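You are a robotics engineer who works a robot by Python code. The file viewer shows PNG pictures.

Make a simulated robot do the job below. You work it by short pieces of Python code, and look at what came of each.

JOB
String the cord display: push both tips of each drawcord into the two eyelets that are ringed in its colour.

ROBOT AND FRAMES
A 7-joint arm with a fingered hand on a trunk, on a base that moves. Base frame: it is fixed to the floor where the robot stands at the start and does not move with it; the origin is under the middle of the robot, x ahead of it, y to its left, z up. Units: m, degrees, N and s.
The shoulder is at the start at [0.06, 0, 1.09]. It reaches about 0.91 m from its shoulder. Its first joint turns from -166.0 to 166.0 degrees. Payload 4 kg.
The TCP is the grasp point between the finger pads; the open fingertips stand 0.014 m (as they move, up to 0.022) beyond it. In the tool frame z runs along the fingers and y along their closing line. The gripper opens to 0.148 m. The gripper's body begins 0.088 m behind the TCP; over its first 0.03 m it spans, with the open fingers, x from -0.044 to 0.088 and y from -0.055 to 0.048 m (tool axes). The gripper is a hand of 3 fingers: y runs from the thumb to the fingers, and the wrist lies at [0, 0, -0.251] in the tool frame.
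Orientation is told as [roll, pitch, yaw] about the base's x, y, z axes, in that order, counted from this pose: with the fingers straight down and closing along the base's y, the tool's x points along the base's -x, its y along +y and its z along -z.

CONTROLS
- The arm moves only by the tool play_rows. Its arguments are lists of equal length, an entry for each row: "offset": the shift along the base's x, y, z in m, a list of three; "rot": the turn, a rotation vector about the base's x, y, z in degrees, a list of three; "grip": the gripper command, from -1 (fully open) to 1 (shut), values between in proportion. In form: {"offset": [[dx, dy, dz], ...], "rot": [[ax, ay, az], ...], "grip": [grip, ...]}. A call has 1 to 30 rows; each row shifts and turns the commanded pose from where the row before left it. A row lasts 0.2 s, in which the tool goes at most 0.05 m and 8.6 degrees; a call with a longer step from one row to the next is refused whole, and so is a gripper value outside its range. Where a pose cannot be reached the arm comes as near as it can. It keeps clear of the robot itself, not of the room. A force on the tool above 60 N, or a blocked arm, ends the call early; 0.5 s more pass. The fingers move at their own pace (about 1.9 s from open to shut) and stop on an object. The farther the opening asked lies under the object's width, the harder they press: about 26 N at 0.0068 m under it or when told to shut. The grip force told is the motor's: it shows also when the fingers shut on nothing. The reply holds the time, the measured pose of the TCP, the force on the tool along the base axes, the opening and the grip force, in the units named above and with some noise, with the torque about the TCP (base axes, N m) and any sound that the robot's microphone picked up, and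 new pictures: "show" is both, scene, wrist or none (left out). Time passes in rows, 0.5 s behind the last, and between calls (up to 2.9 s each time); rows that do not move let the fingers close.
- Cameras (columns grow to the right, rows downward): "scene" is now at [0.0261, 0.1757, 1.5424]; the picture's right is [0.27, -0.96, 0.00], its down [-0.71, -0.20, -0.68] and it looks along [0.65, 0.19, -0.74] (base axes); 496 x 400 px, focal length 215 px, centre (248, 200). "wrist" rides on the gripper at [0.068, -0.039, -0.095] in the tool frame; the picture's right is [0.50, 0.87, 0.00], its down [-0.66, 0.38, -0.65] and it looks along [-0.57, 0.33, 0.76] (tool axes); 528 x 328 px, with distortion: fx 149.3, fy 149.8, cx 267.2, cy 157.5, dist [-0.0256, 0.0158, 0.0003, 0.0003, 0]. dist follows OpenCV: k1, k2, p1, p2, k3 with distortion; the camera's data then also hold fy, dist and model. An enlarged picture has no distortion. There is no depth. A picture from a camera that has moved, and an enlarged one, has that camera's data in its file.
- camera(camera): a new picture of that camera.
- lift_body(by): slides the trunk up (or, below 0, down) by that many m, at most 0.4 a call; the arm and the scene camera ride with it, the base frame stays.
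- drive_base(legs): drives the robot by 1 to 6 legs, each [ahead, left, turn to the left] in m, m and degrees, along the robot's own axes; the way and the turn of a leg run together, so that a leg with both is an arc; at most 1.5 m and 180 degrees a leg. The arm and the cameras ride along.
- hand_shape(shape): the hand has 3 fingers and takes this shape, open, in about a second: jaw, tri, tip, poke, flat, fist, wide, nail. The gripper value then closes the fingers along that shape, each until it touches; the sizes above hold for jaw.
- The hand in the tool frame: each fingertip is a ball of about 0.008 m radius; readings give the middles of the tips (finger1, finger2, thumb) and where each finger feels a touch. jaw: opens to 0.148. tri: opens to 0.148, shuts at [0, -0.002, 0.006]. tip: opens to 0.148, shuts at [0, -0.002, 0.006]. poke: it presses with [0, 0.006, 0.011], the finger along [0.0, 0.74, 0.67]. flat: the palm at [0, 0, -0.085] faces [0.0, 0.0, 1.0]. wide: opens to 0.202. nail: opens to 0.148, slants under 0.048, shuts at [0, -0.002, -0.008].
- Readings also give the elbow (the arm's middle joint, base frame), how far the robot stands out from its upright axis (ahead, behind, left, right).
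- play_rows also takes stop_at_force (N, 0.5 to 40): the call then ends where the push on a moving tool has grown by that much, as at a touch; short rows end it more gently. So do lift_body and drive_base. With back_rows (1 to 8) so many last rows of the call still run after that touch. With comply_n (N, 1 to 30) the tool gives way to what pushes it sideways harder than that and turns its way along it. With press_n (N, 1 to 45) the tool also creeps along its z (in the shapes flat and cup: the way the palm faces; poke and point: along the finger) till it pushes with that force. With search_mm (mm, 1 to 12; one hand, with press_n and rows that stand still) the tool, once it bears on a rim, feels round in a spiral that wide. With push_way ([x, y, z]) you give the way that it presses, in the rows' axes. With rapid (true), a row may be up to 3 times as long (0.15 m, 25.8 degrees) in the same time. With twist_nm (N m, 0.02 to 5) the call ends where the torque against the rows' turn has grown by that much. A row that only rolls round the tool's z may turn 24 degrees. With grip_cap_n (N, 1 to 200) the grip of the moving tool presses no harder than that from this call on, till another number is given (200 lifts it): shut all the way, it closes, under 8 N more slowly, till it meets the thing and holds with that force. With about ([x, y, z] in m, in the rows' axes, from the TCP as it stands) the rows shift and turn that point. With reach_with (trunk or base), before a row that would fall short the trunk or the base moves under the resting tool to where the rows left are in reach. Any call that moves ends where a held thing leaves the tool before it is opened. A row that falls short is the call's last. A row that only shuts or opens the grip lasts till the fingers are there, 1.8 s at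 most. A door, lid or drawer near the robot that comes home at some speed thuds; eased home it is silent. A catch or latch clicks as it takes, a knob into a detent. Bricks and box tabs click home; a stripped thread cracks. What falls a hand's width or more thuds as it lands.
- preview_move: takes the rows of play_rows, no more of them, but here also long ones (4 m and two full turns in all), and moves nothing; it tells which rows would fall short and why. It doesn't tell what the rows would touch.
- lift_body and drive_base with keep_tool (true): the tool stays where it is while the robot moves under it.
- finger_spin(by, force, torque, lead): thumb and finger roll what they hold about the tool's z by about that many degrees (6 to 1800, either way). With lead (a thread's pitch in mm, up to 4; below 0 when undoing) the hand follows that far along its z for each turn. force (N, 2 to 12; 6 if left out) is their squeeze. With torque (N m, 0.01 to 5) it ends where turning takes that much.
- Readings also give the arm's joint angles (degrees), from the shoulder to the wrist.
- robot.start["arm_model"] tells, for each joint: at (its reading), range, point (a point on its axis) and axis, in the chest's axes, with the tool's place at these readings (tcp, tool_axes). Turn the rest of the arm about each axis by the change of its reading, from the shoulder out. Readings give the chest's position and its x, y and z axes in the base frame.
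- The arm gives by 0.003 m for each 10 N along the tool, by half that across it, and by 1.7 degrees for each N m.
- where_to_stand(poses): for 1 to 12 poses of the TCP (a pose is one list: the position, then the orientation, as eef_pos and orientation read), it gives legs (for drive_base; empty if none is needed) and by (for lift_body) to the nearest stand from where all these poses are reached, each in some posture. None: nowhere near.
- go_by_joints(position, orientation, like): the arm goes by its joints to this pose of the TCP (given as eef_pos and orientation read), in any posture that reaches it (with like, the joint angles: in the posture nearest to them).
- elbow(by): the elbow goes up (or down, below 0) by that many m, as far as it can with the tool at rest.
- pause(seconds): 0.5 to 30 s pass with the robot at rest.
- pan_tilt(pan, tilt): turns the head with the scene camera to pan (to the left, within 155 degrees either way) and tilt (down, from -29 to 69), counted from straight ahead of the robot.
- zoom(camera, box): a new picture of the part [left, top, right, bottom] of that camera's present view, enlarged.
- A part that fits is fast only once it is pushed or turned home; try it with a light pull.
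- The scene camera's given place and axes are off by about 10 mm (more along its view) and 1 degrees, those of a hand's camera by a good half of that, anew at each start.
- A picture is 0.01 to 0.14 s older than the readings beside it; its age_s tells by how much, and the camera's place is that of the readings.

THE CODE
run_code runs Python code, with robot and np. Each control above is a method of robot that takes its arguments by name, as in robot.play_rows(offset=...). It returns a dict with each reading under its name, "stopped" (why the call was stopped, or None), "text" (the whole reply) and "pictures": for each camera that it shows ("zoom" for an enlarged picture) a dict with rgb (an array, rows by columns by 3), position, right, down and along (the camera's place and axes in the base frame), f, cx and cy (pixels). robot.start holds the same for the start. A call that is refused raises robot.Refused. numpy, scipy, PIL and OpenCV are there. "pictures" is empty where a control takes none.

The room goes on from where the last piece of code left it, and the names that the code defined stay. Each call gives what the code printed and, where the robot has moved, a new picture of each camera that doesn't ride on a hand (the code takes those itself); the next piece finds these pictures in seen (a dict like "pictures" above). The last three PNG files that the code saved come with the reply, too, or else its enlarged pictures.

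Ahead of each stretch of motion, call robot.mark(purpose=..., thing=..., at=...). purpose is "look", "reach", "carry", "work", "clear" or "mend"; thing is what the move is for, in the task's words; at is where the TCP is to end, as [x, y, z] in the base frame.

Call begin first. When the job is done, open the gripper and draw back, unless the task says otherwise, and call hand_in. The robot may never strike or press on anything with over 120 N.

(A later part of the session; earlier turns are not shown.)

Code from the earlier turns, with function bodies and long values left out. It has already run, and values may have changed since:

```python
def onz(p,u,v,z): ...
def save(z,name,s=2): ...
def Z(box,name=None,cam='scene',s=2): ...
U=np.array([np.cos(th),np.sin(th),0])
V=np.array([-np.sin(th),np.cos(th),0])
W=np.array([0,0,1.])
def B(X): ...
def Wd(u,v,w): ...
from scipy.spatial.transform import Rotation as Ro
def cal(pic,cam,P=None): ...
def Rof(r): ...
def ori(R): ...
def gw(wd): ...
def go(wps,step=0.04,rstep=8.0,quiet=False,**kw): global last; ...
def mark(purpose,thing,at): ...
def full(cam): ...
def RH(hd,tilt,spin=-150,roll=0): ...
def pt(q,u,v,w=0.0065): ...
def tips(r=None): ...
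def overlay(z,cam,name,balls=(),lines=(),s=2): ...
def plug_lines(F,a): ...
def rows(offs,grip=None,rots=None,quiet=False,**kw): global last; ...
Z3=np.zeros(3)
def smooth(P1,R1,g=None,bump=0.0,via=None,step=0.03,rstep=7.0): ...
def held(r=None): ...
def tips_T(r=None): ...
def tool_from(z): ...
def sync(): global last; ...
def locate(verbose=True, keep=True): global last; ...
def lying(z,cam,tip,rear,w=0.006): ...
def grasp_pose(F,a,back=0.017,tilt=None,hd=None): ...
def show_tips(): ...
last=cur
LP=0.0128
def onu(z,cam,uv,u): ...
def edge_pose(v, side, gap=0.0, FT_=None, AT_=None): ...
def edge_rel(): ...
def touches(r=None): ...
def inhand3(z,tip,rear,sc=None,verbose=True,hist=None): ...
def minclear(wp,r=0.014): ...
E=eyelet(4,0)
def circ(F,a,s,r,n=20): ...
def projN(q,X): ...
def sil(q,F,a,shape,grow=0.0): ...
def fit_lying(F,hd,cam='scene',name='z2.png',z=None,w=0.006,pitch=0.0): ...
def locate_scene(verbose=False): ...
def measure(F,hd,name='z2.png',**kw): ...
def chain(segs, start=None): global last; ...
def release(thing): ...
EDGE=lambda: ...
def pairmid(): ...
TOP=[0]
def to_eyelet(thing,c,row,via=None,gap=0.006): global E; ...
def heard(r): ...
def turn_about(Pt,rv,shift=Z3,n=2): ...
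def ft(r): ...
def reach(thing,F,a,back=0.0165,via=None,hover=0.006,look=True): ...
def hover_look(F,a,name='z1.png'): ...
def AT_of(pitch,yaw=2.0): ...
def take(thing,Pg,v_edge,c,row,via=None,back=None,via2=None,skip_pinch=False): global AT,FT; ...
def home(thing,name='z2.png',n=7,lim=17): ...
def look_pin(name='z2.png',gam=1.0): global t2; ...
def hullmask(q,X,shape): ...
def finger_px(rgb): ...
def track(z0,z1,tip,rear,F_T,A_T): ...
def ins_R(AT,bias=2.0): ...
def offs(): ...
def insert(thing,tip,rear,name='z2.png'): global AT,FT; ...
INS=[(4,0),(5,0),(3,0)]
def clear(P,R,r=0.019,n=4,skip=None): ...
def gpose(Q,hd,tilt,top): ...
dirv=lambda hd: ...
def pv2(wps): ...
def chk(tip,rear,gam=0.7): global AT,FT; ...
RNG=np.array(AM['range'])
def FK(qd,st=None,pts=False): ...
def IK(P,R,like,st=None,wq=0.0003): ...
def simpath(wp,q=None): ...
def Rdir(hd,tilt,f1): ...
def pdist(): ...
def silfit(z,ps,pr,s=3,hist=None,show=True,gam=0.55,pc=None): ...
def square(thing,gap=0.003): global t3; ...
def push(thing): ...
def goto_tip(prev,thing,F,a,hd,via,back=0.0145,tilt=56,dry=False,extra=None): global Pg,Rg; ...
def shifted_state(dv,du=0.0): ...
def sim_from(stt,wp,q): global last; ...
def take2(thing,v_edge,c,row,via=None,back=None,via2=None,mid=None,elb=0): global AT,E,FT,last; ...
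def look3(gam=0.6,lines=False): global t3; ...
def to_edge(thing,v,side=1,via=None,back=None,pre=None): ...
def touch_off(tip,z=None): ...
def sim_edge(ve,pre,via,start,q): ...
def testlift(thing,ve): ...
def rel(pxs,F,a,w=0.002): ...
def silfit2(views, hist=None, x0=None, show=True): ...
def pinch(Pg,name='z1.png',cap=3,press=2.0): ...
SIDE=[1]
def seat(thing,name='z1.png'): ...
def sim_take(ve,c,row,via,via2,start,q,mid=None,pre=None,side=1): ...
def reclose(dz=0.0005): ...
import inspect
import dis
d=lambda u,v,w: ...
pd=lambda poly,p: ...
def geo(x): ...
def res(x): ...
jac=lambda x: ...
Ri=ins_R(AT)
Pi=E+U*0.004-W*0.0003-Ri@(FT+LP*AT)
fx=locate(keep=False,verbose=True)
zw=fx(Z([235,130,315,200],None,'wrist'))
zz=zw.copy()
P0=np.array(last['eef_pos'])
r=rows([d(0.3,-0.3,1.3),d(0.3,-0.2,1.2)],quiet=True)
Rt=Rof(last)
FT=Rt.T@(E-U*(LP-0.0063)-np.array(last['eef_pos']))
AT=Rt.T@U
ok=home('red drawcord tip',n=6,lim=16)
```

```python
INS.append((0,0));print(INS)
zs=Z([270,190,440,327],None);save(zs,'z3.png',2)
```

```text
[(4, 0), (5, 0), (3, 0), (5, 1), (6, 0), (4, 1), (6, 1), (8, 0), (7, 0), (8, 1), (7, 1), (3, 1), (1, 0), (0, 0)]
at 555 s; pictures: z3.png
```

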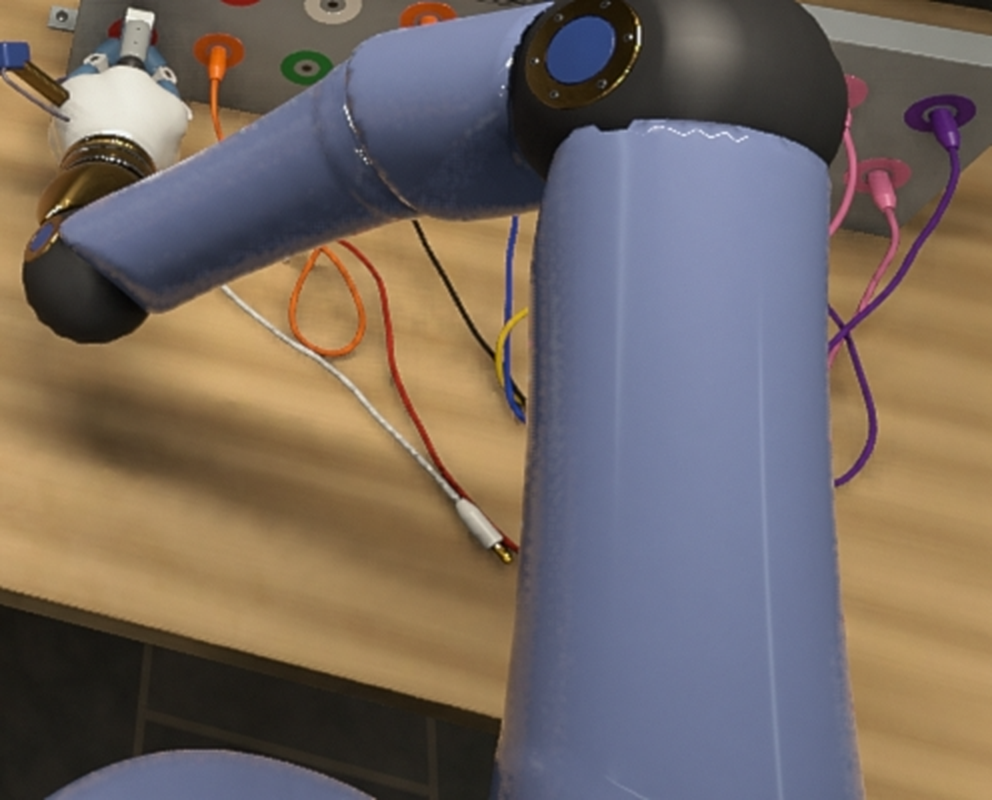

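```python
print(robot.start['text'])
zs=Z([170,250,356,400],None);zz=zs.copy();zz['rgb']=(255*(zs['rgb']/255.)**0.6).astype(np.uint8);save(zz,'z3.png',2)
zg=Z([262,158,312,198],None);save(zg,'z1.png',2)
for hd_,tl in((77,56),(-103,30),(-45,60),(-30,56)):
    R=RH(hd_,tl);P=Wd(0.168,0.338,0.012)
    try:
        r=robot.where_to_stand(poses=[[float(x) for x in list(P)+list(ori(R))]]);print(hd_,tl,r['text'][:300])
    except Exception as e: print(hd_,e)
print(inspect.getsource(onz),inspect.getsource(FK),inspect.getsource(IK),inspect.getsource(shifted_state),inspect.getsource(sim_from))
```

```text
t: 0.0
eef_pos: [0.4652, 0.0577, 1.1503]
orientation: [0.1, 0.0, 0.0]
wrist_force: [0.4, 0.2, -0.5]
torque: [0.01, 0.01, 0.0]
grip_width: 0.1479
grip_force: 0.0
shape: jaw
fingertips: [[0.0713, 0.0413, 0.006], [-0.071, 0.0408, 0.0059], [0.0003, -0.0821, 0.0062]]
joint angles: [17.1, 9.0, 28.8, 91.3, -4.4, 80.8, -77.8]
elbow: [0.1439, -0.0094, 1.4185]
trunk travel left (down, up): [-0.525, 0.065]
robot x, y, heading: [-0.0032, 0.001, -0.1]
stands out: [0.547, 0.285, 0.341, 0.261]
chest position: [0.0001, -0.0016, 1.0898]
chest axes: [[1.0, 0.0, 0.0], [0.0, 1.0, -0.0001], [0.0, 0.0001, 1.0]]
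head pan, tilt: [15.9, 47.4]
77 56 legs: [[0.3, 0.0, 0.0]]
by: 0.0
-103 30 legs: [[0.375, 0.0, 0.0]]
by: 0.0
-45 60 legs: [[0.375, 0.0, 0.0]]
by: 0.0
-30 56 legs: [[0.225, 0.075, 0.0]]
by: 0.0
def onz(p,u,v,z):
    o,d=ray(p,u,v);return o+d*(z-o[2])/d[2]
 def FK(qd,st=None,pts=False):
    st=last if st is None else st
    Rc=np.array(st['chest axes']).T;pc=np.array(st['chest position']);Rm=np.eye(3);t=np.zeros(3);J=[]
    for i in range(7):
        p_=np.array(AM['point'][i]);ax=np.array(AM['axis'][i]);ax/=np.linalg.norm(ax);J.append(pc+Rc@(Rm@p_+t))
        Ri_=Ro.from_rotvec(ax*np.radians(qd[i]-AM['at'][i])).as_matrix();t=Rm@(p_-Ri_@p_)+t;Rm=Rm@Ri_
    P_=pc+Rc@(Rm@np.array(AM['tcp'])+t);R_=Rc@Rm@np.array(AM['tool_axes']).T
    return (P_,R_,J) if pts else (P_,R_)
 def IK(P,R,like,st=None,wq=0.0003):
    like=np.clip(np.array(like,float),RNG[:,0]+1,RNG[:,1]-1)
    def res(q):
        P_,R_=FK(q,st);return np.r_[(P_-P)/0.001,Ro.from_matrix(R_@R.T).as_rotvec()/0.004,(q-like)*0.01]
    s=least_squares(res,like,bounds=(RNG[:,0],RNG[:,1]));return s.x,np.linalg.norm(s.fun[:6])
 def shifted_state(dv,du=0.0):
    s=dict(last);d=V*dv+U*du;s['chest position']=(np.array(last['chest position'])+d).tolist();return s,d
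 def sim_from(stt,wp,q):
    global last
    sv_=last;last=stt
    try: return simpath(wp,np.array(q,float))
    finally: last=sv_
at 555 s; pictures: scene, z3.png, z1.png
```

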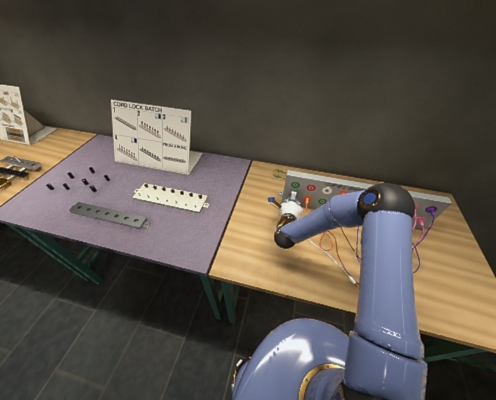

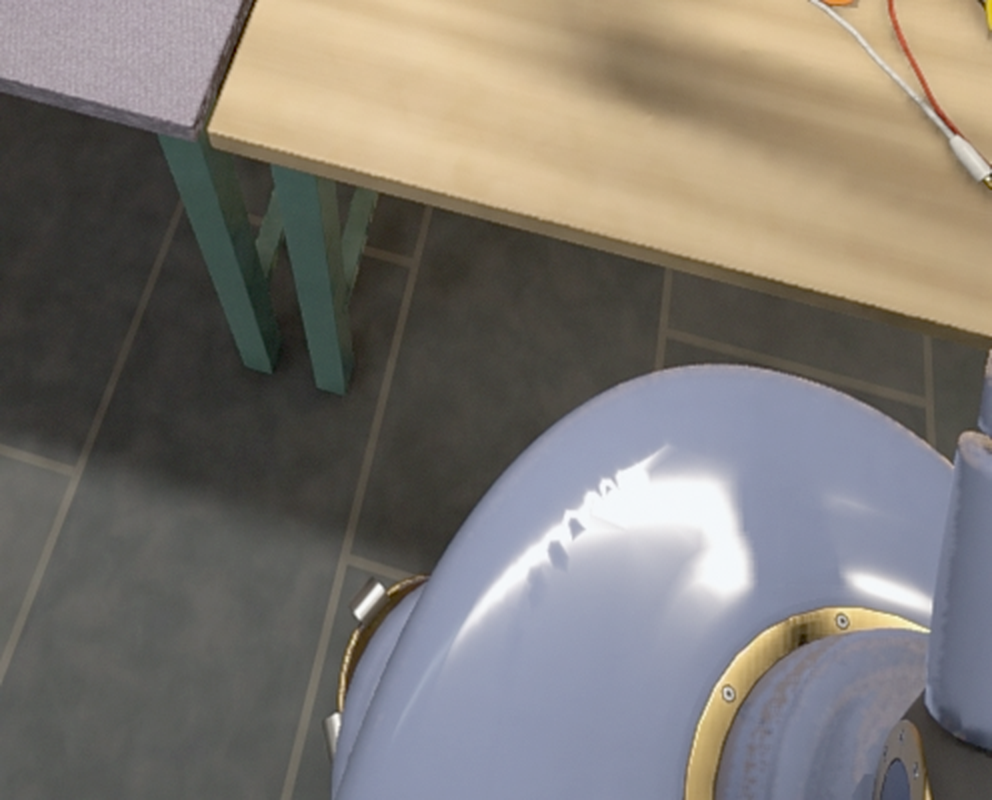

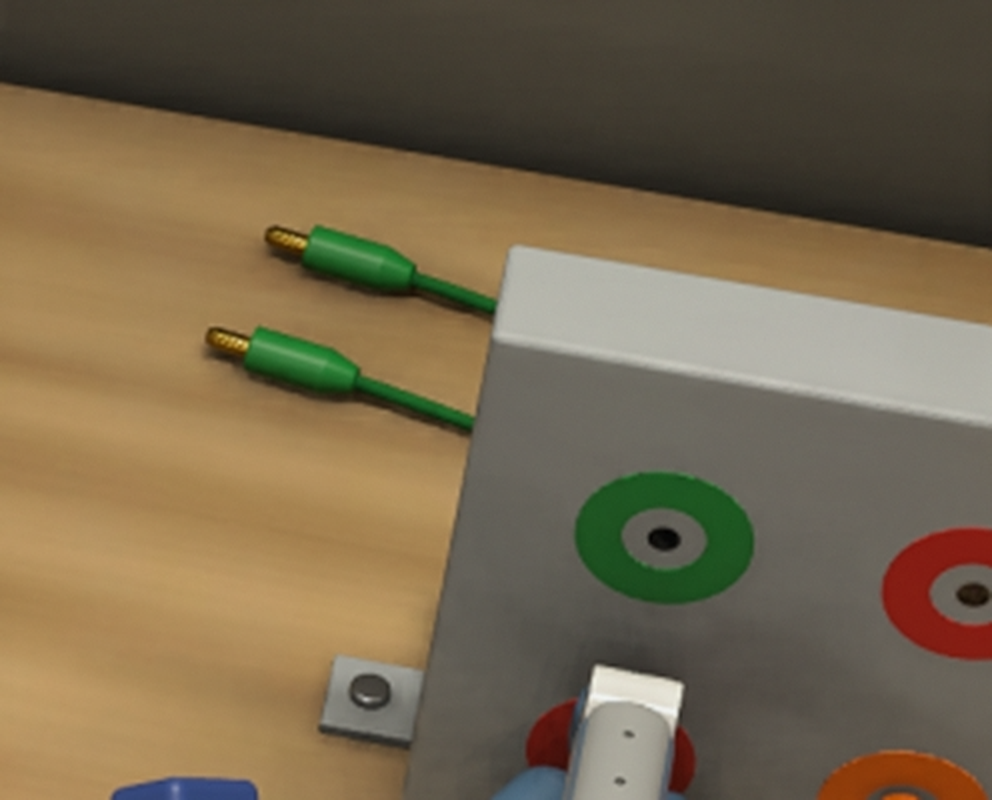

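```python
q=cal(zs,'scene')
for nm,p,z in(('leg',(316,388),0),('leg',(345,394),0),('leg2',(245,368),0),('leg2',(273,374),0),('wheel',(380,582),0.15),('wheel',(335,735),0.15),('corner',(210,130),0.8),('edge',(990,335),0.8)):
    print(nm,B(onz(q,p[0]/2,p[1]/2,z)).round(3))
P_,R_,J=FK(np.array(last['joint angles']),pts=True);print([B(j).round(3) for j in J]);print(RNG.T)
print(B([*last['robot x, y, heading'][:2],0.8]))
Fg,ag,hg=lying(zg,'scene',(207,337),(358,380));print(B(Fg),hg)
Fg2,ag2,hg2=lying(zg,'scene',(265,236),(414,280));print(B(Fg2),hg2)
zf=full('scene');save(zf,'z3.png',2)
```

```text
leg [-0.358  0.464 -0.8  ]
leg [-0.356  0.429 -0.8  ]
leg2 [-0.359  0.553 -0.8  ]
leg2 [-0.357  0.518 -0.8  ]
wheel [-0.531  0.336 -0.65 ]
wheel [-0.649  0.346 -0.65 ]
corner [-0.388  0.483  0.   ]
edge [-0.389 -0.    -0.   ]
[array([-0.637,  0.096,  0.124]), array([-0.636,  0.096,  0.286]), array([-0.546,  0.088,  0.329]), array([-0.319,  0.088,  0.402]), array([-0.275,  0.144,  0.319]), array([-0.258,  0.256,  0.13 ]), array([-0.191,  0.254,  0.111])]
[[-164.  -84. -147.    2. -164. -115. -172.]
 [ 164.  118.  147.  147.  164.  115.  172.]]
[-0.69814278  0.09848976  0.        ]
F [0.1715 0.351  0.006 ] hd 81.2 len 0.0401
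[0.17154259 0.35102262 0.006     ] 81.19929473161915
F [0.2143 0.3433 0.006 ] hd 79.8 len 0.0407
[0.21432131 0.3432969  0.006     ] 79.78119656466578
at 555 s; pictures: z3.png
```

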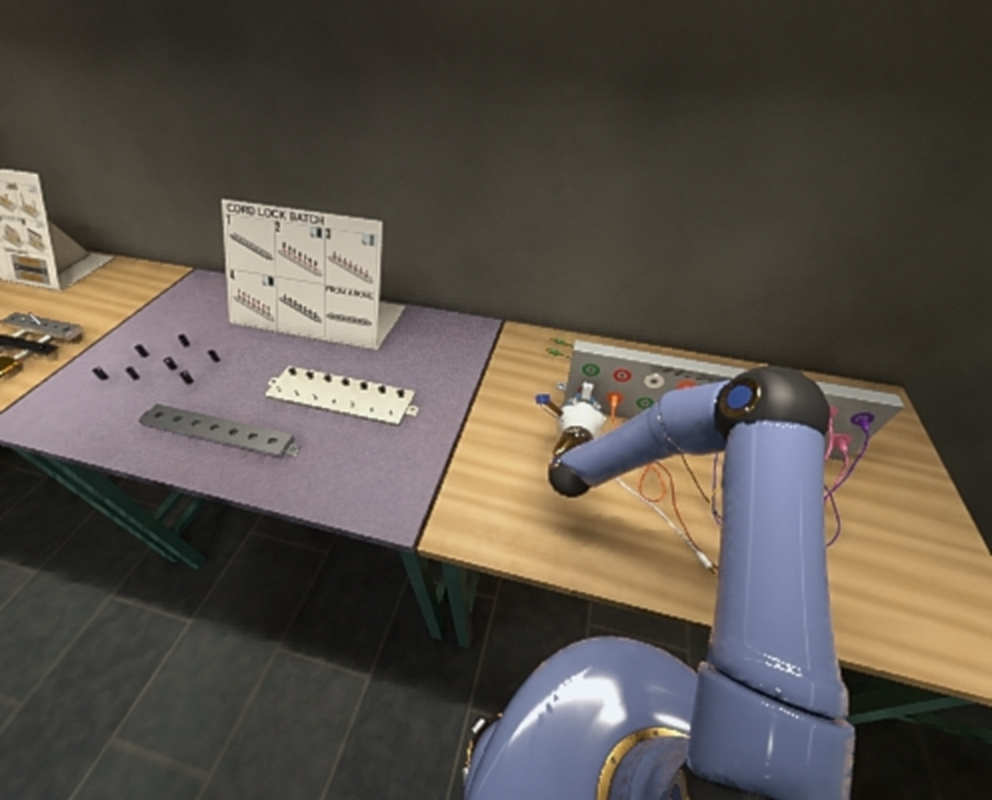

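```python
P0=np.array(last['eef_pos']);st=(P0-U*0.04+W*0.014,Rof(last))
Pl,Rl=Wd(-0.305,-0.035,0.055),RH(-118,56)
wp=chain([(Wd(-0.17,0.16,0.10),RH(-45,58),None,dict(via=Wd(-0.13,0.23,0.10),step=0.04)),(Pl,Rl,gw(0.022),dict(via=Wd(-0.24,0.06,0.10),step=0.04))],start=st)
print(len(wp),pv2([(st[0],None,None)]+wp));print(simpath([(st[0],None)]+wp)[::2]);print(sorted(minclear(wp,0.019),key=lambda x:x[1])[:3])
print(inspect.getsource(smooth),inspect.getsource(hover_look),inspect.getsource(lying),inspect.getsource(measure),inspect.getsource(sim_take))
```

```text
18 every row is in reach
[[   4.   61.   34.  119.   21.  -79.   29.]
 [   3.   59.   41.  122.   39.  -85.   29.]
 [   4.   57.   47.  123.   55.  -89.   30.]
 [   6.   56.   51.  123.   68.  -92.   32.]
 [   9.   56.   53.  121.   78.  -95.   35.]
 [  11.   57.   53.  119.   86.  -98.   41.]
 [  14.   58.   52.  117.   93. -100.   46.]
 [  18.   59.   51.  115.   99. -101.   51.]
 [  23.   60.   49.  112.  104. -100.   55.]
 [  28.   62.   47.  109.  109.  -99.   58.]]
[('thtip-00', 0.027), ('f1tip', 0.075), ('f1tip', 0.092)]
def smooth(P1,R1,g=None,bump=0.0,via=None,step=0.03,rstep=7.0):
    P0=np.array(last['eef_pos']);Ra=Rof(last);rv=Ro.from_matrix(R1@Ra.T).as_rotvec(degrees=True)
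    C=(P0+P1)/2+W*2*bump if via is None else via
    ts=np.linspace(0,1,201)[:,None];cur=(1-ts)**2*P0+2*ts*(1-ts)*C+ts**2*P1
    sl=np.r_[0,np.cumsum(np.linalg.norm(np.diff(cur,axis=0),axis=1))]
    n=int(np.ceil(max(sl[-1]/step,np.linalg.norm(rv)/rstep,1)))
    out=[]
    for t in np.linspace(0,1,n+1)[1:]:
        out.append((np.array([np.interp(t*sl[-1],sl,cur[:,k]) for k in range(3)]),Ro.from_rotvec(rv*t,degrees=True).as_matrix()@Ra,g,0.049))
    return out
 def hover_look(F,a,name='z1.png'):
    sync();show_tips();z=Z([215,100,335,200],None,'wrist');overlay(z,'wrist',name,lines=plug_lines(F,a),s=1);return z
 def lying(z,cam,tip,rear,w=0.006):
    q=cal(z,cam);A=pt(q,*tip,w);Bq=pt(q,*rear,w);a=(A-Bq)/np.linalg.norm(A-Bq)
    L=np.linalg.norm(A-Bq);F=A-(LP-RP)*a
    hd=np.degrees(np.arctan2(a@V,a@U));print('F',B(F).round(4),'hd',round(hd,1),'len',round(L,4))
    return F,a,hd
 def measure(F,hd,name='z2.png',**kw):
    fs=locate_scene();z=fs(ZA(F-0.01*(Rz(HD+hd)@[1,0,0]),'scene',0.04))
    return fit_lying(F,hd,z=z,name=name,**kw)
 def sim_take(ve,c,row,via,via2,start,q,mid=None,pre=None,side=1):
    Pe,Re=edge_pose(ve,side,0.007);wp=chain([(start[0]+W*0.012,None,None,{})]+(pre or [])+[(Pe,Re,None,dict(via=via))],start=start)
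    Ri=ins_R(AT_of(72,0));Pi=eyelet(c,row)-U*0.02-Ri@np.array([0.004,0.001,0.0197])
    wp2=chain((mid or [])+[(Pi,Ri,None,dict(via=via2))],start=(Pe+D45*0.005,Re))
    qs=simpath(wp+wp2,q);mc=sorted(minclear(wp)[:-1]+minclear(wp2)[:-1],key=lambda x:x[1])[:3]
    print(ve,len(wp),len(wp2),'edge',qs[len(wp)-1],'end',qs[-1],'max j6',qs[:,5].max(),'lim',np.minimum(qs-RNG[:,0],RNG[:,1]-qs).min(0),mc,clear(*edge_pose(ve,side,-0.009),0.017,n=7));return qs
at 555 s; pictures: scene
```

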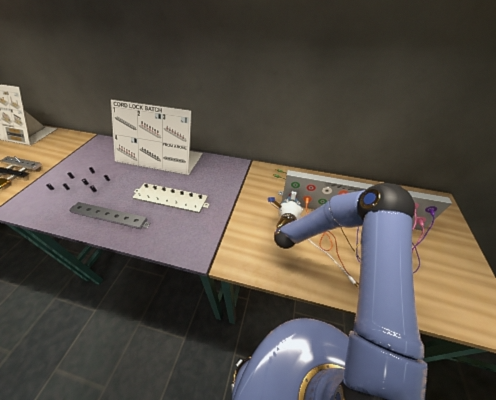

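```python
go(release('red drawcord tip'),quiet=True);mark('reach','second red drawcord tip',Wd(-0.325,-0.05,0.012));TOP[0]=0
r=go(wp,rstep=8.5)
sync();zw=Z([195,85,355,215],None,'wrist');save(zw,'z1.png',2)
zs=Z([280,190,440,319],None);save(zs,'z3.png',2);print(B(last['elbow']))
```

```text
t 561.8 B [-0.3046 -0.0386  0.0524] ori [ 36.9  45.8 138.8] F [-0.4, 0.6, 1.0] T [0.01, -0.03, 0.0] w 0.0226 gf 0.1 stop None
    fingertips: [[0.0175, 0.0103, 0.0055], [-0.016, 0.0093, 0.0063], [-0.0002, -0.0191, 0.0066]]
    joint angles: [26.0, 60.3, 43.0, 108.4, 110.3, -96.5, 56.4]
    joints allow a turn about the tool's z of: [120.0, -230.0]
[-0.35488069 -0.02083418  0.4309    ]
at 562 s; pictures: scene, z1.png, z3.png
```

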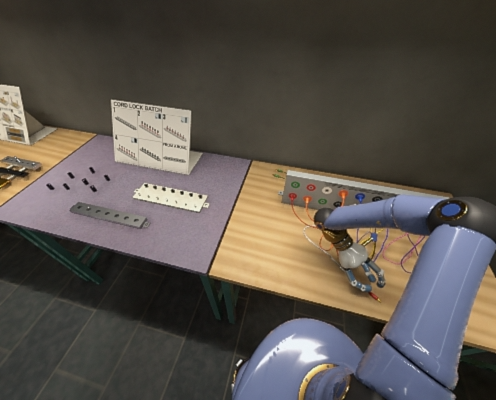

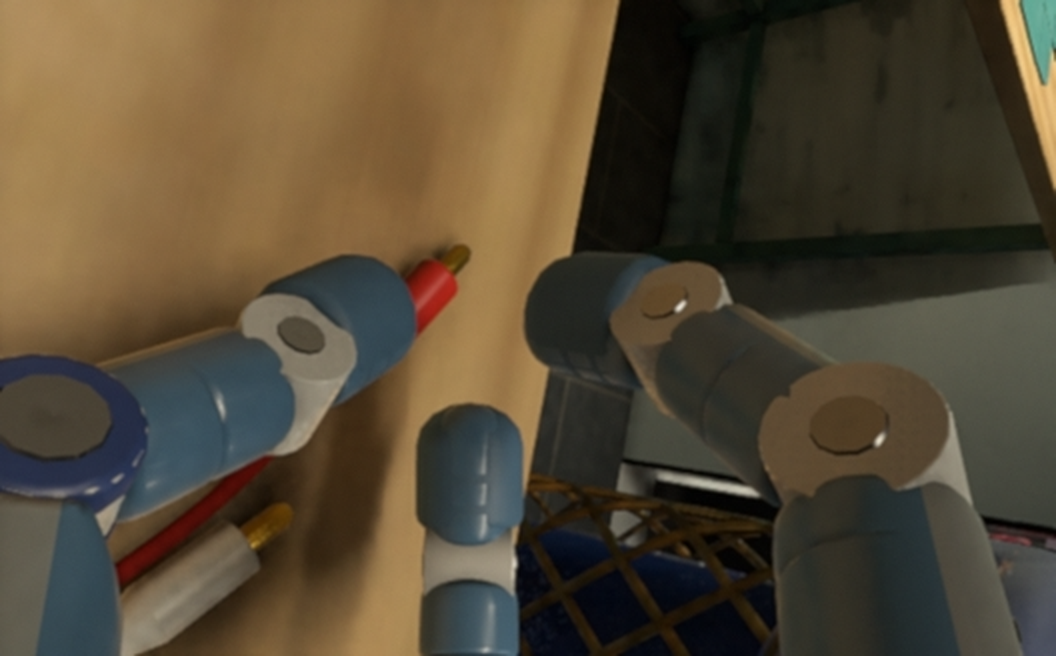

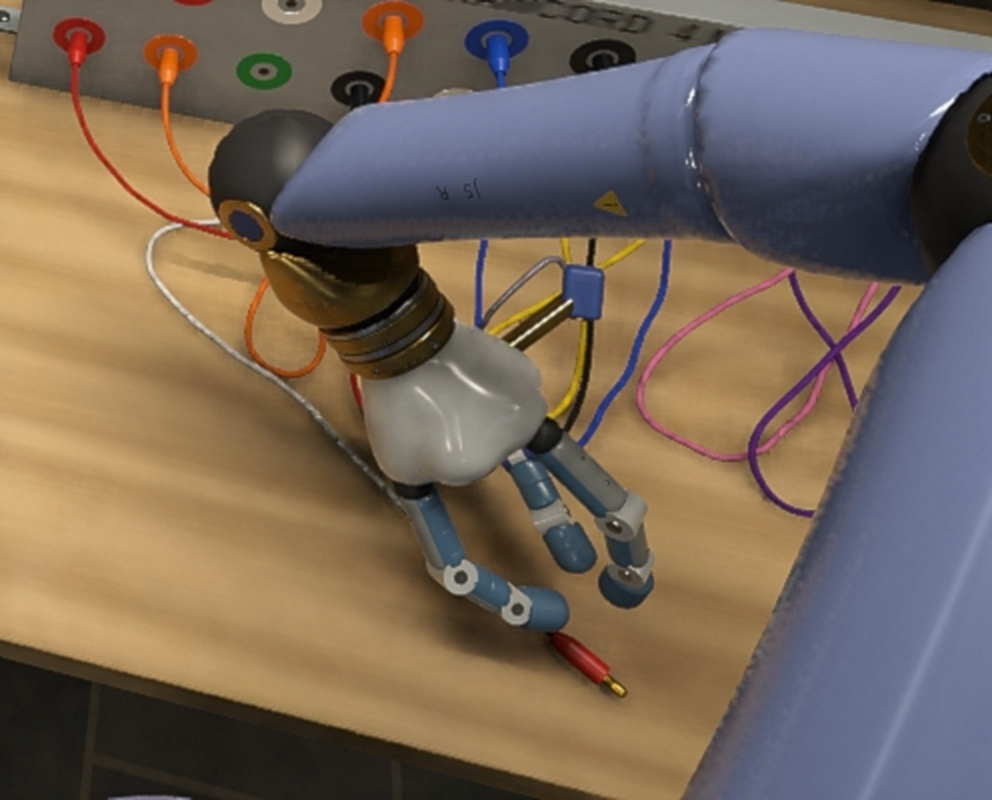

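```python
F,a,hd=lying(zs,'scene',(622,691),(553,636));res_=measure(F,hd);print(res_)
print(B(pt(cal(zw,'wrist'),460,255,0.006)), B(pt(cal(zw,'wrist'),281,515,0.006)))
```

```text
F [-0.3316 -0.0687  0.006 ] hd -122.9 len 0.0372
lying [-0.3323 -0.0693  0.006 ] hd -126.5
(array([0.46800489, 0.25823051, 0.806     ]), array([-0.09925802, -0.99506173,  0.        ]), np.float64(-126.53340197879086))
[-0.33780024 -0.07699767  0.006     ] [-0.30397566 -0.00904136  0.006     ]
at 562 s; pictures: z2.png
```

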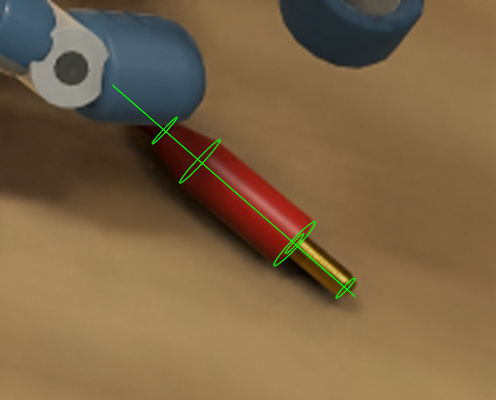

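```python
F=res_[0];hd=-124.5;a=dirv(hd);SIDE[0]=-1
Pg,Rg=grasp_pose(F,a,0.0142,hd=hd,tilt=56)
wp=chain([(Pg+W*0.022,Rg,gw(0.022),dict(step=0.02)),(Pg+W*0.008,Rg,None,dict(step=0.008))])
print(pv2(wp+[(Pg-W*0.003,None,None)]));q1=simpath(wp)[-1];print(q1)
for ve in (0.03,0.09):
    qs=sim_take(ve,1,1,Wd(-0.2,0.0,0.22),Wd(-0.12,0.13,0.22),(Pg,Rg),q1,side=-1)
mark('reach','second red drawcord tip',Pg);r=go(wp);z=hover_look(F,a)
```

```text
every row is in reach
[ 29.  63.  41. 108. 111. -94.  60.]
0.03 14 14 edge [  9.  56.  41.  84.  77. -89.  58.] end [  7.  48.  25. 123.  14. -68.  39.] max j6 -68.0 lim [135.  56.  99.  21.  53.  18. 111.] [('thtip', 0.02), ('thtip', 0.027), ('thtip', 0.027)] {'f2tip': -0.001, 'thtip': -0.0, 'f2dip': 0.009, 'f1tip': 0.01, 'thdip': 0.01, 'f2dip-31': 0.011, 'f2pip-31': 0.013}
0.09 15 14 edge [  2.  59.  42.  78.  79. -94.  57.] end [  5.  48.  24. 123.  15. -67.  40.] max j6 -67.0 lim [135.  56.  99.  22.  53.  17. 112.] [('thtip', 0.02), ('thtip', 0.025), ('thtip', 0.028)] {'f2tip': -0.001, 'thtip': -0.0, 'f2dip': 0.009, 'f1tip': 0.01, 'thdip': 0.01, 'palm': 0.019, 'f2pip': 0.024}
t 563.0 B [-0.3249 -0.0551  0.0265] ori [ 36.8  45.8 132.3] F [0.3, -0.9, 0.3] T [-0.01, 0.0, 0.0] w 0.0226 gf 0.0 stop None
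    fingertips: [[0.0175, 0.0103, 0.0055], [-0.016, 0.0093, 0.0063], [-0.0002, -0.0191, 0.0066]]
    joint angles: [28.2, 62.8, 40.2, 107.9, 111.4, -94.2, 59.7]
    joints allow a turn about the tool's z of: [120.0, -230.0]
   tips [[-0.3324, -0.0676, 0.0407], [-0.3366, -0.0455, 0.0159], [-0.3098, -0.0639, 0.0151]]
at 563 s; pictures: scene, z1.png
```

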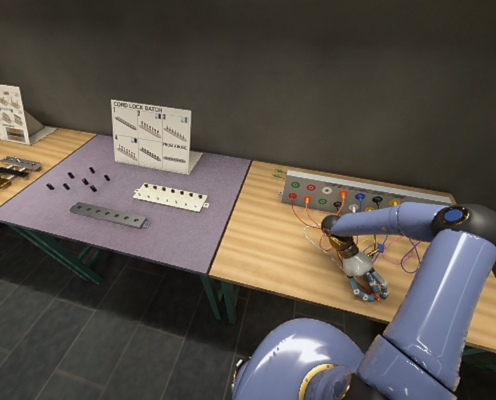

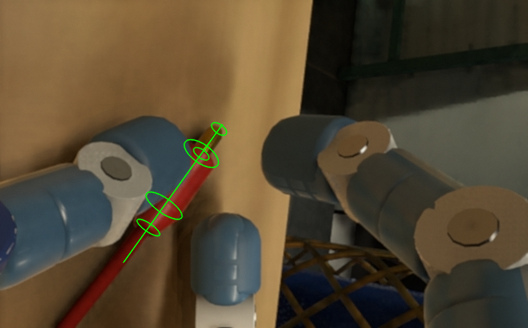

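```python
zw=Z([235,130,285,180],None,'wrist');zz=zw.copy();zz['rgb']=(255*(zw['rgb']/255.)**0.65).astype(np.uint8);overlay(zz,'wrist','z2.png',lines=plug_lines(F,a),s=3);print(zw['rgb'].shape)
```

```text
(328, 528, 3)
at 563 s; pictures: z2.png
```

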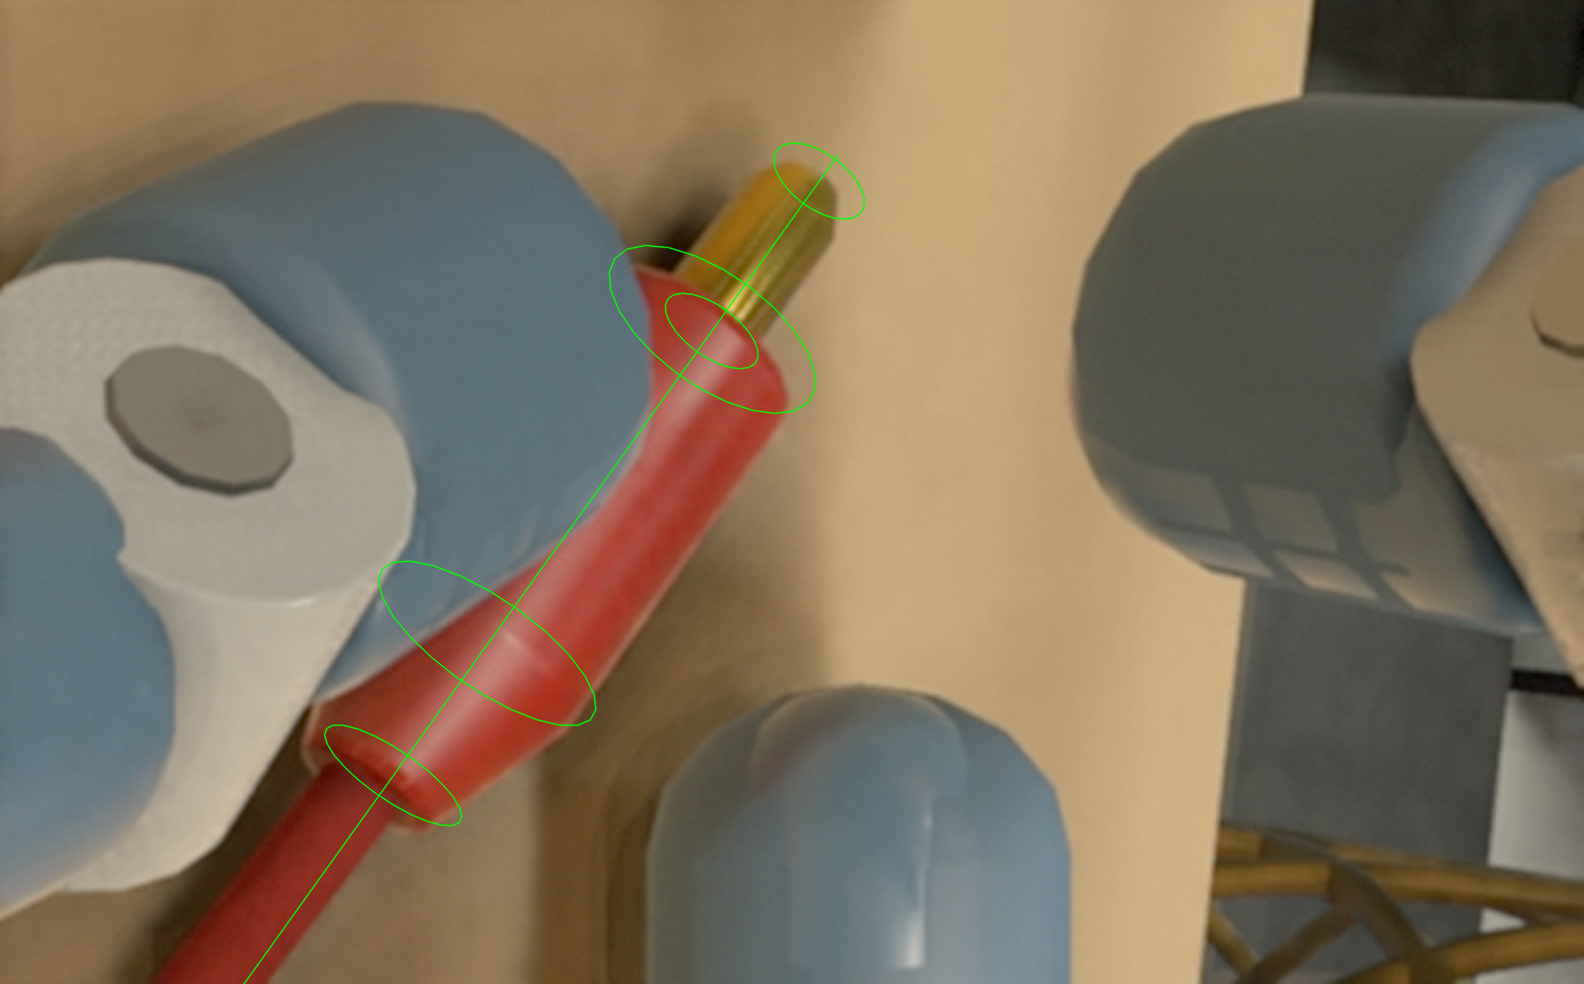

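```python
Pg=Pg-a*0.0005
print(pinch(Pg,press=2.3))
```

```text
t 1.9 f0 -0.2 pinch dist 0.0215 h 0.0106 [True, True] top touch False gf 3.0 w 0.0089 Fz -0.3 None
   tips [[-0.3301, -0.0639, 0.0216], [-0.335, -0.0523, 0.0087], [-0.3174, -0.0647, 0.009]]
False
at 566 s; pictures: scene, z1.png
```

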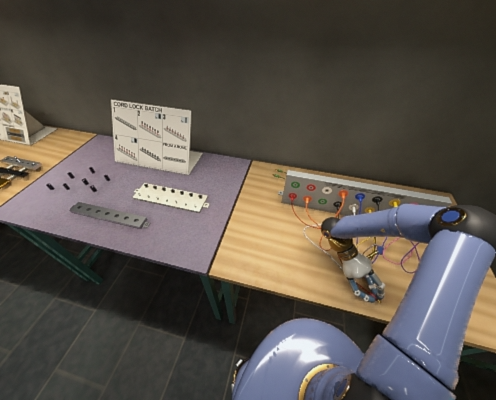

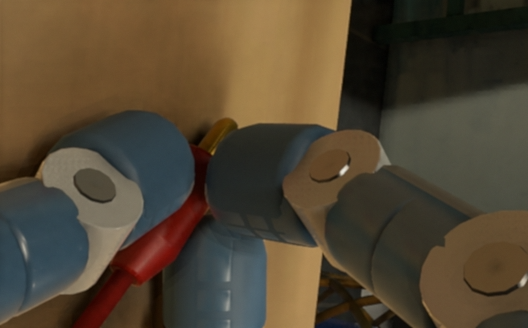

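```python
print(last['text']);print(touches(),[B(np.array(last['eef_pos'])+Rof(last)@t).round(4) for t in touches() if t is not None])
import io,contextlib
b=io.StringIO()
with contextlib.redirect_stdout(b): dis.dis(pinch)
print(' '.join([l.split('(',1)[1][:-1] if '(' in l else l.split()[-2 if l.split()[-1].isdigit() else -1] for l in b.getvalue().split('\n') if l.strip()])[:4000])
```

```text
t: 565.6
eef_pos: [0.4672, 0.272, 0.8188]
orientation: [36.5, 45.8, 132.4]
wrist_force: [-0.3, 0.0, -0.3]
torque: [0.0, 0.03, 0.01]
grip_width: 0.0089
grip_force: 3.0
shape: tip
fingertips: [[0.0072, 0.0046, 0.0046], [-0.0106, 0.0065, 0.0062], [0.0005, -0.0119, 0.0062]]
touch: [-, [-0.0103, 0.0013, 0.0068], [-0.0041, -0.0083, 0.0074]]
joint angles: [28.0, 63.8, 39.5, 107.8, 110.6, -93.4, 60.2]
elbow: [0.4349, 0.2735, 1.2087]
joints allow a turn about the tool's z of: [120.0, -230.0]
trunk travel left (down, up): [-0.521, 0.069]
robot x, y, heading: [0.0678, 0.2147, 29.6]
stands out: [0.549, 0.339, 0.341, 0.299]
chest position: [0.0704, 0.2138, 1.0845]
chest axes: [[0.8694, 0.4941, -0.0001], [-0.4941, 0.8694, 0.0], [0.0001, 0.0001, 1.0]]
head pan, tilt: [15.9, 47.4]
[None, array([-0.0103,  0.0013,  0.0068]), array([-0.0041, -0.0083,  0.0074])] [array([-0.3307, -0.0543,  0.0064]), array([-0.3218, -0.0614,  0.0065])]
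RESUME sync + NULL CALL POP_TOP Pg W 0.0005 * + np array + NULL|self last 'eef_pos' BINARY_SUBSCR CALL - d, d BUILD_LIST (1, 1, 0) LIST_EXTEND * h np linalg norm + NULL|self h CALL 0.003 bool(>) to L3 rows + NULL h W min + NULL 0 d 2 BINARY_SUBSCR 0.006 + CALL * + Z3 BUILD_LIST G 0 BINARY_SUBSCR gw + NULL 0.01 CALL bool(>) to L1 gw + NULL 0.019 CALL to L2 G 0 BINARY_SUBSCR True ('quiet',) CALL_KW POP_TOP sync + NULL CALL POP_TOP Pg W 0.0005 * + np array + NULL|self last 'eef_pos' BINARY_SUBSCR CALL - d rows + NULL d BUILD_LIST G 0 BINARY_SUBSCR gw + NULL 0.0219 CALL bool(<) to L4 gw + NULL 0.0185 CALL to L6 G 0 BINARY_SUBSCR gw + NULL 0.01 CALL bool(>) to L5 gw + NULL 0.018 CALL to L6 G 0 BINARY_SUBSCR True ('quiet',) CALL_KW POP_TOP last 't' BINARY_SUBSCR t1 rows + NULL Z3 BUILD_LIST 3 * press DOWN cap True ('press_n', 'push_way', 'grip_cap_n', 'quiet') CALL_KW r, r 'wrist_force' BINARY_SUBSCR 2 BINARY_SUBSCR f0 rows + NULL W UNARY_NEGATIVE 0.0005 * Z3 BUILD_LIST GH True ('quiet',) CALL_KW r range + NULL 4 CALL GET_ITER EXTENDED_ARG to L21 k tips_T + NULL CALL T touches + NULL CALL tc range + NULL 3 CALL GET_ITER i SWAP BUILD_LIST SWAP GET_ITER to L12 i, i TOP 0 BINARY_SUBSCR bool(!=) to L11 to L9 i LIST_APPEND to L9 END_FOR POP_TOP ii i np linalg norm + NULL|self T, ii 0 BINARY_SUBSCR BINARY_SUBSCR T, ii 1 BINARY_SUBSCR BINARY_SUBSCR - CALL dist B + NULL pairmid + NULL CALL CALL 2 BINARY_SUBSCR h ii, ii None None -1 BUILD_SLICE BINARY_SUBSCR BUILD_TUPLE GET_ITER i j SWAP BUILD_LIST SWAP GET_ITER to L17 UNPACK_SEQUENCE i, j bool + NULL tc, i BINARY_SUBSCR None IS_OP COPY TO_BOOL to L16 POP_TOP tc, i BINARY_SUBSCR T, i BINARY_SUBSCR - T, j BINARY_SUBSCR T, i BINARY_SUBSCR - @ dist / 0.0025 > CALL LIST_APPEND to L15 END_FOR POP_TOP inner i j print + NULL 't' round + NULL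 r 't' BINARY_SUBSCR t1 - 1 CALL 'f0' f0 'pinch dist' round + NULL dist 4 CALL 'h' round + NULL h 4 CALL inner 'top touch' tc TOP 0 BINARY_SUBSCR BINARY_SUBSCR None IS_OP 'gf' r 'grip_force' BINARY_SUBSCR 'w' r 'grip_width' BINARY_SUBSCR 'Fz' r 'wrist_force' BINARY_SUBSCR 2 BINARY_SUBSCR r 'stopped' BINARY_SUBSCR CALL POP_TOP all + NULL inner CALL TO_BOOL to L19 k 3 bool(==) to L20 POP_TOP to L22 rows + NULL Z3 BUILD_LIST True ('quiet',) CALL_KW r EXTENDED_ARG to L7 END_FOR POP_TOP name TO_BOOL to L23 Z + NULL BUILD_LIST (235, 115, 315, 185) LIST_EXTEND None 'wrist' CALL z save + NULL z name 1 CALL POP_TOP sync + NULL CALL POP_TOP show_tips + NULL CALL POP_TOP all + NULL inner CALL COPY TO_BOOL to L24 POP_TOP dist 0.0222 > RETURN_VALUE SWAP POP_TOP SWAP i RERAISE SWAP POP_TOP SWAP j i RERAISE ExceptionTable: [3] [3] [4]
at 566 s; pictures: none, as the robot has not moved
```

```python
reclose(0.0012);print(touches())
```

```text
f0 1.9 0.0231 w 0.0072 gf 3.1 Fz 0.0 [False, True, True]
   tips [[-0.3295, -0.0629, 0.0205], [-0.3364, -0.052, 0.0092], [-0.3168, -0.0642, 0.0086]]
[None, array([-0.0097,  0.0029,  0.0066]), array([-0.0039, -0.0067,  0.0069])]
at 567 s; pictures: scene, z1.png
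```

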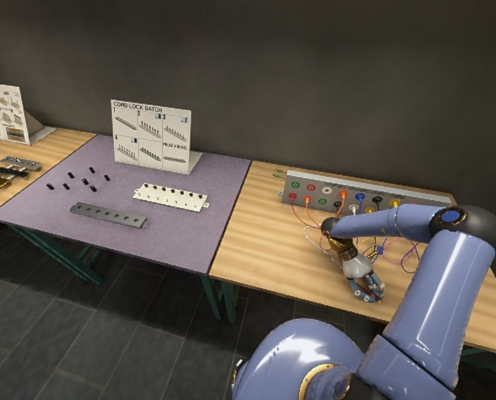

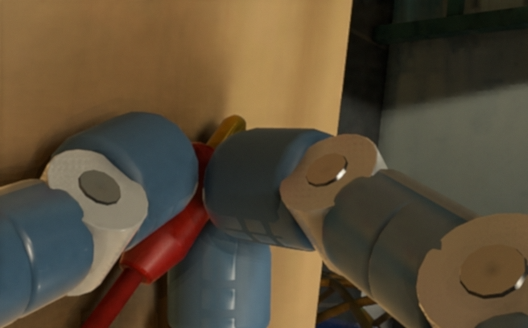

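```python
mark('carry','second red drawcord tip',edge_pose(0.07,-1,0.007)[0])
r=rows([W*0.004,W*0.008+U*0.003+V*0.003],grip_cap_n=2.2,quiet=True);print(r['stopped'],pdist(),r['grip_force'],r['grip_width'],r['fingertips'],r.get('touch'))
save(Z([235,115,315,185],None,'wrist'),'z1.png',1)
```

```text
None 0.0235 2.0 0.0067 [[0.0074, 0.004, 0.0046], [-0.0104, 0.0083, 0.0062], [0.0004, -0.0125, 0.007]] [None, [-0.0098, 0.002, 0.0075], [-0.0043, -0.0081, 0.0076]]
at 568 s; pictures: scene, z1.png
```

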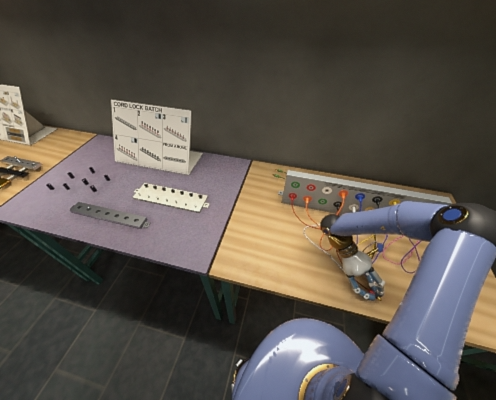

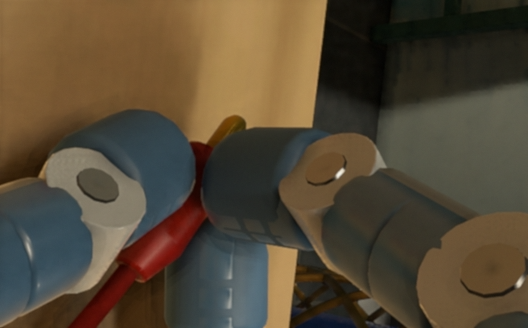

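```python
SIDE[0]=-1
take2('second red drawcord tip',0.085,1,1,via=Wd(-0.2,0.02,0.21),back=U*0.004+V*0.005,via2=Wd(-0.11,0.14,0.22))
```

```text
at edge 571.9 [1.6, 58.5, 39.8, 78.2, 79.7, -92.5, 57.5] None 2.0
edge lat,up 0.001 0.0136 dist 0.0235
touch lat,up -0.0005 0.0095 F 1.0
pressed lat,up -0.002 -0.0015 F [-0.5, -0.7, 2.1] None
seated [True, True, True] 5.3 None
at eyelet 579.3 [4.7, 47.6, 22.6, 123.3, 14.5, -67.5, 40.7] None 5.0
at 579 s; pictures: scene, z1.png, z2.png
```

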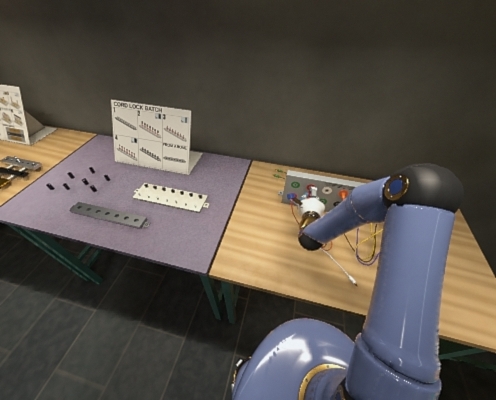

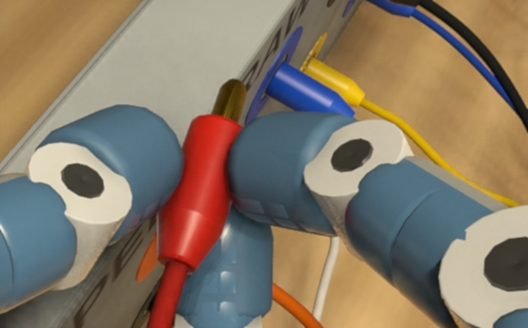

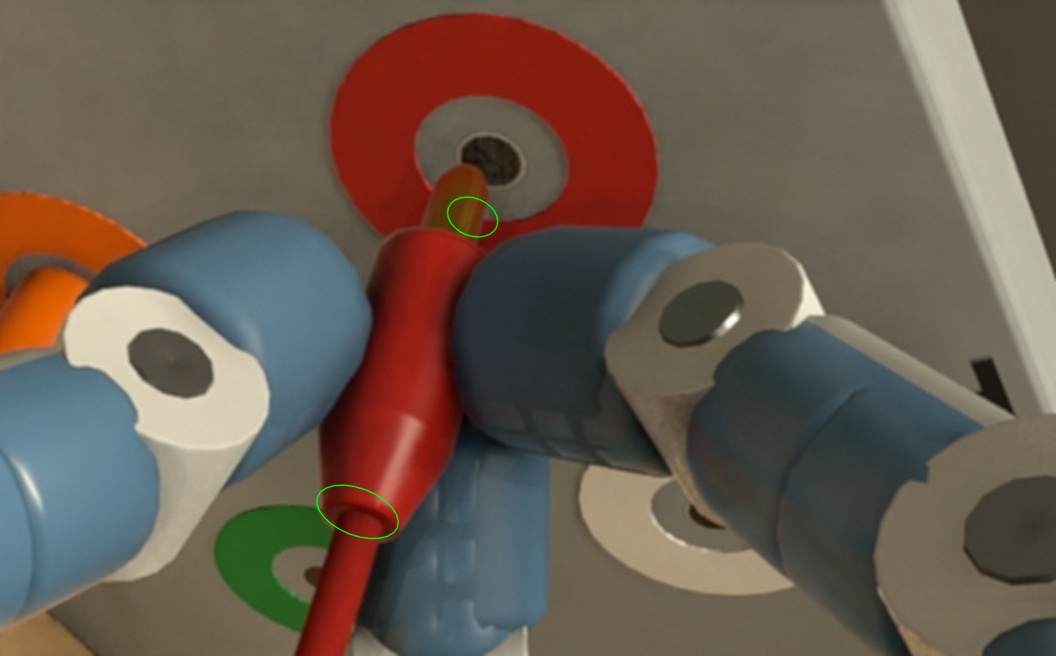

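```python
chk((461,189),(360,521));print(tips_T())
```

```text
FT [ 0.0069 -0.0015  0.0181] AT [0.365 0.057 0.929] pitch 69.7 yaw 7.7 tips [[-0.0104, -0.0032, 0.0106], [-0.0151, -0.011, -0.0036], [-0.014, 0.0092, -0.0079]] res [ 0.  -0.9 -0.1  0.8 -0.4 -0.1 -0.1  1.6]
off [-8.3  4.9  1.8] hd 7.7 pitch 5.5
hand at home {'f1tip': 0.001, 'thtip': 0.005, 'f2tip': 0.008, 'f1dip': 0.01, 'thdip': 0.02} el 17.0 palm h 0.158
[[ 0.0102  0.0057  0.0052]
 [-0.0066  0.0056  0.0067]
 [-0.0005 -0.0141  0.0067]]
at 579 s; pictures: z2.png
```

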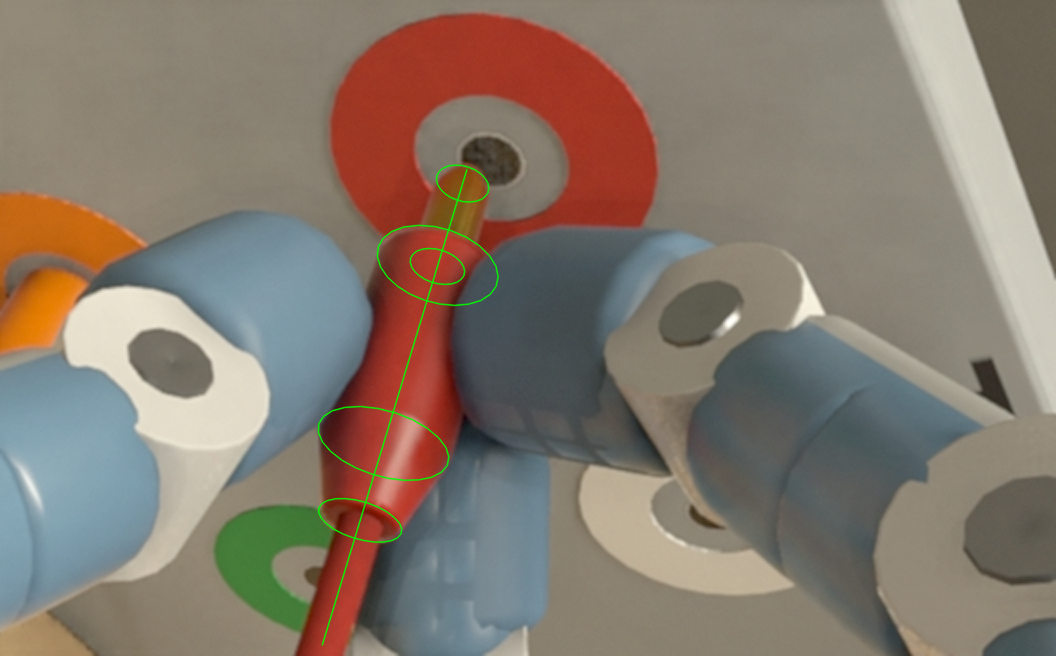

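```python
ok=insert('second red drawcord tip',(461,189),(360,521));print(ok)
```

```text
FT [ 0.0069 -0.0015  0.0181] AT [0.365 0.057 0.929] pitch 69.7 yaw 7.7 tips [[-0.0104, -0.0032, 0.0106], [-0.0151, -0.011, -0.0036], [-0.014, 0.0092, -0.0079]] res [ 0.  -0.9 -0.1  0.8 -0.4 -0.1 -0.1  1.6]
off [-8.3  4.9  1.8] hd 7.7 pitch 5.5
tracked [[459, 189], [358, 519]]
off [-3.7  0.5 -0.3] hd -0.5 pitch 2.7
stage1 (array([-2.3, -0.6,  0.5]), array([ 0.01,  0.02, -0.01])) False off [ 6.8 -0.9 -1.1] hd -0.4 pitch 2.8
home (array([-9.6, -0. ,  1.7]), array([ 0.02, -0.07,  0.03])) ['heard: snap'] False gf 16.4
pull 3.9 [] None
virtual depth 0.0143
True
at 585 s; pictures: scene, z1.png, z2.png
```

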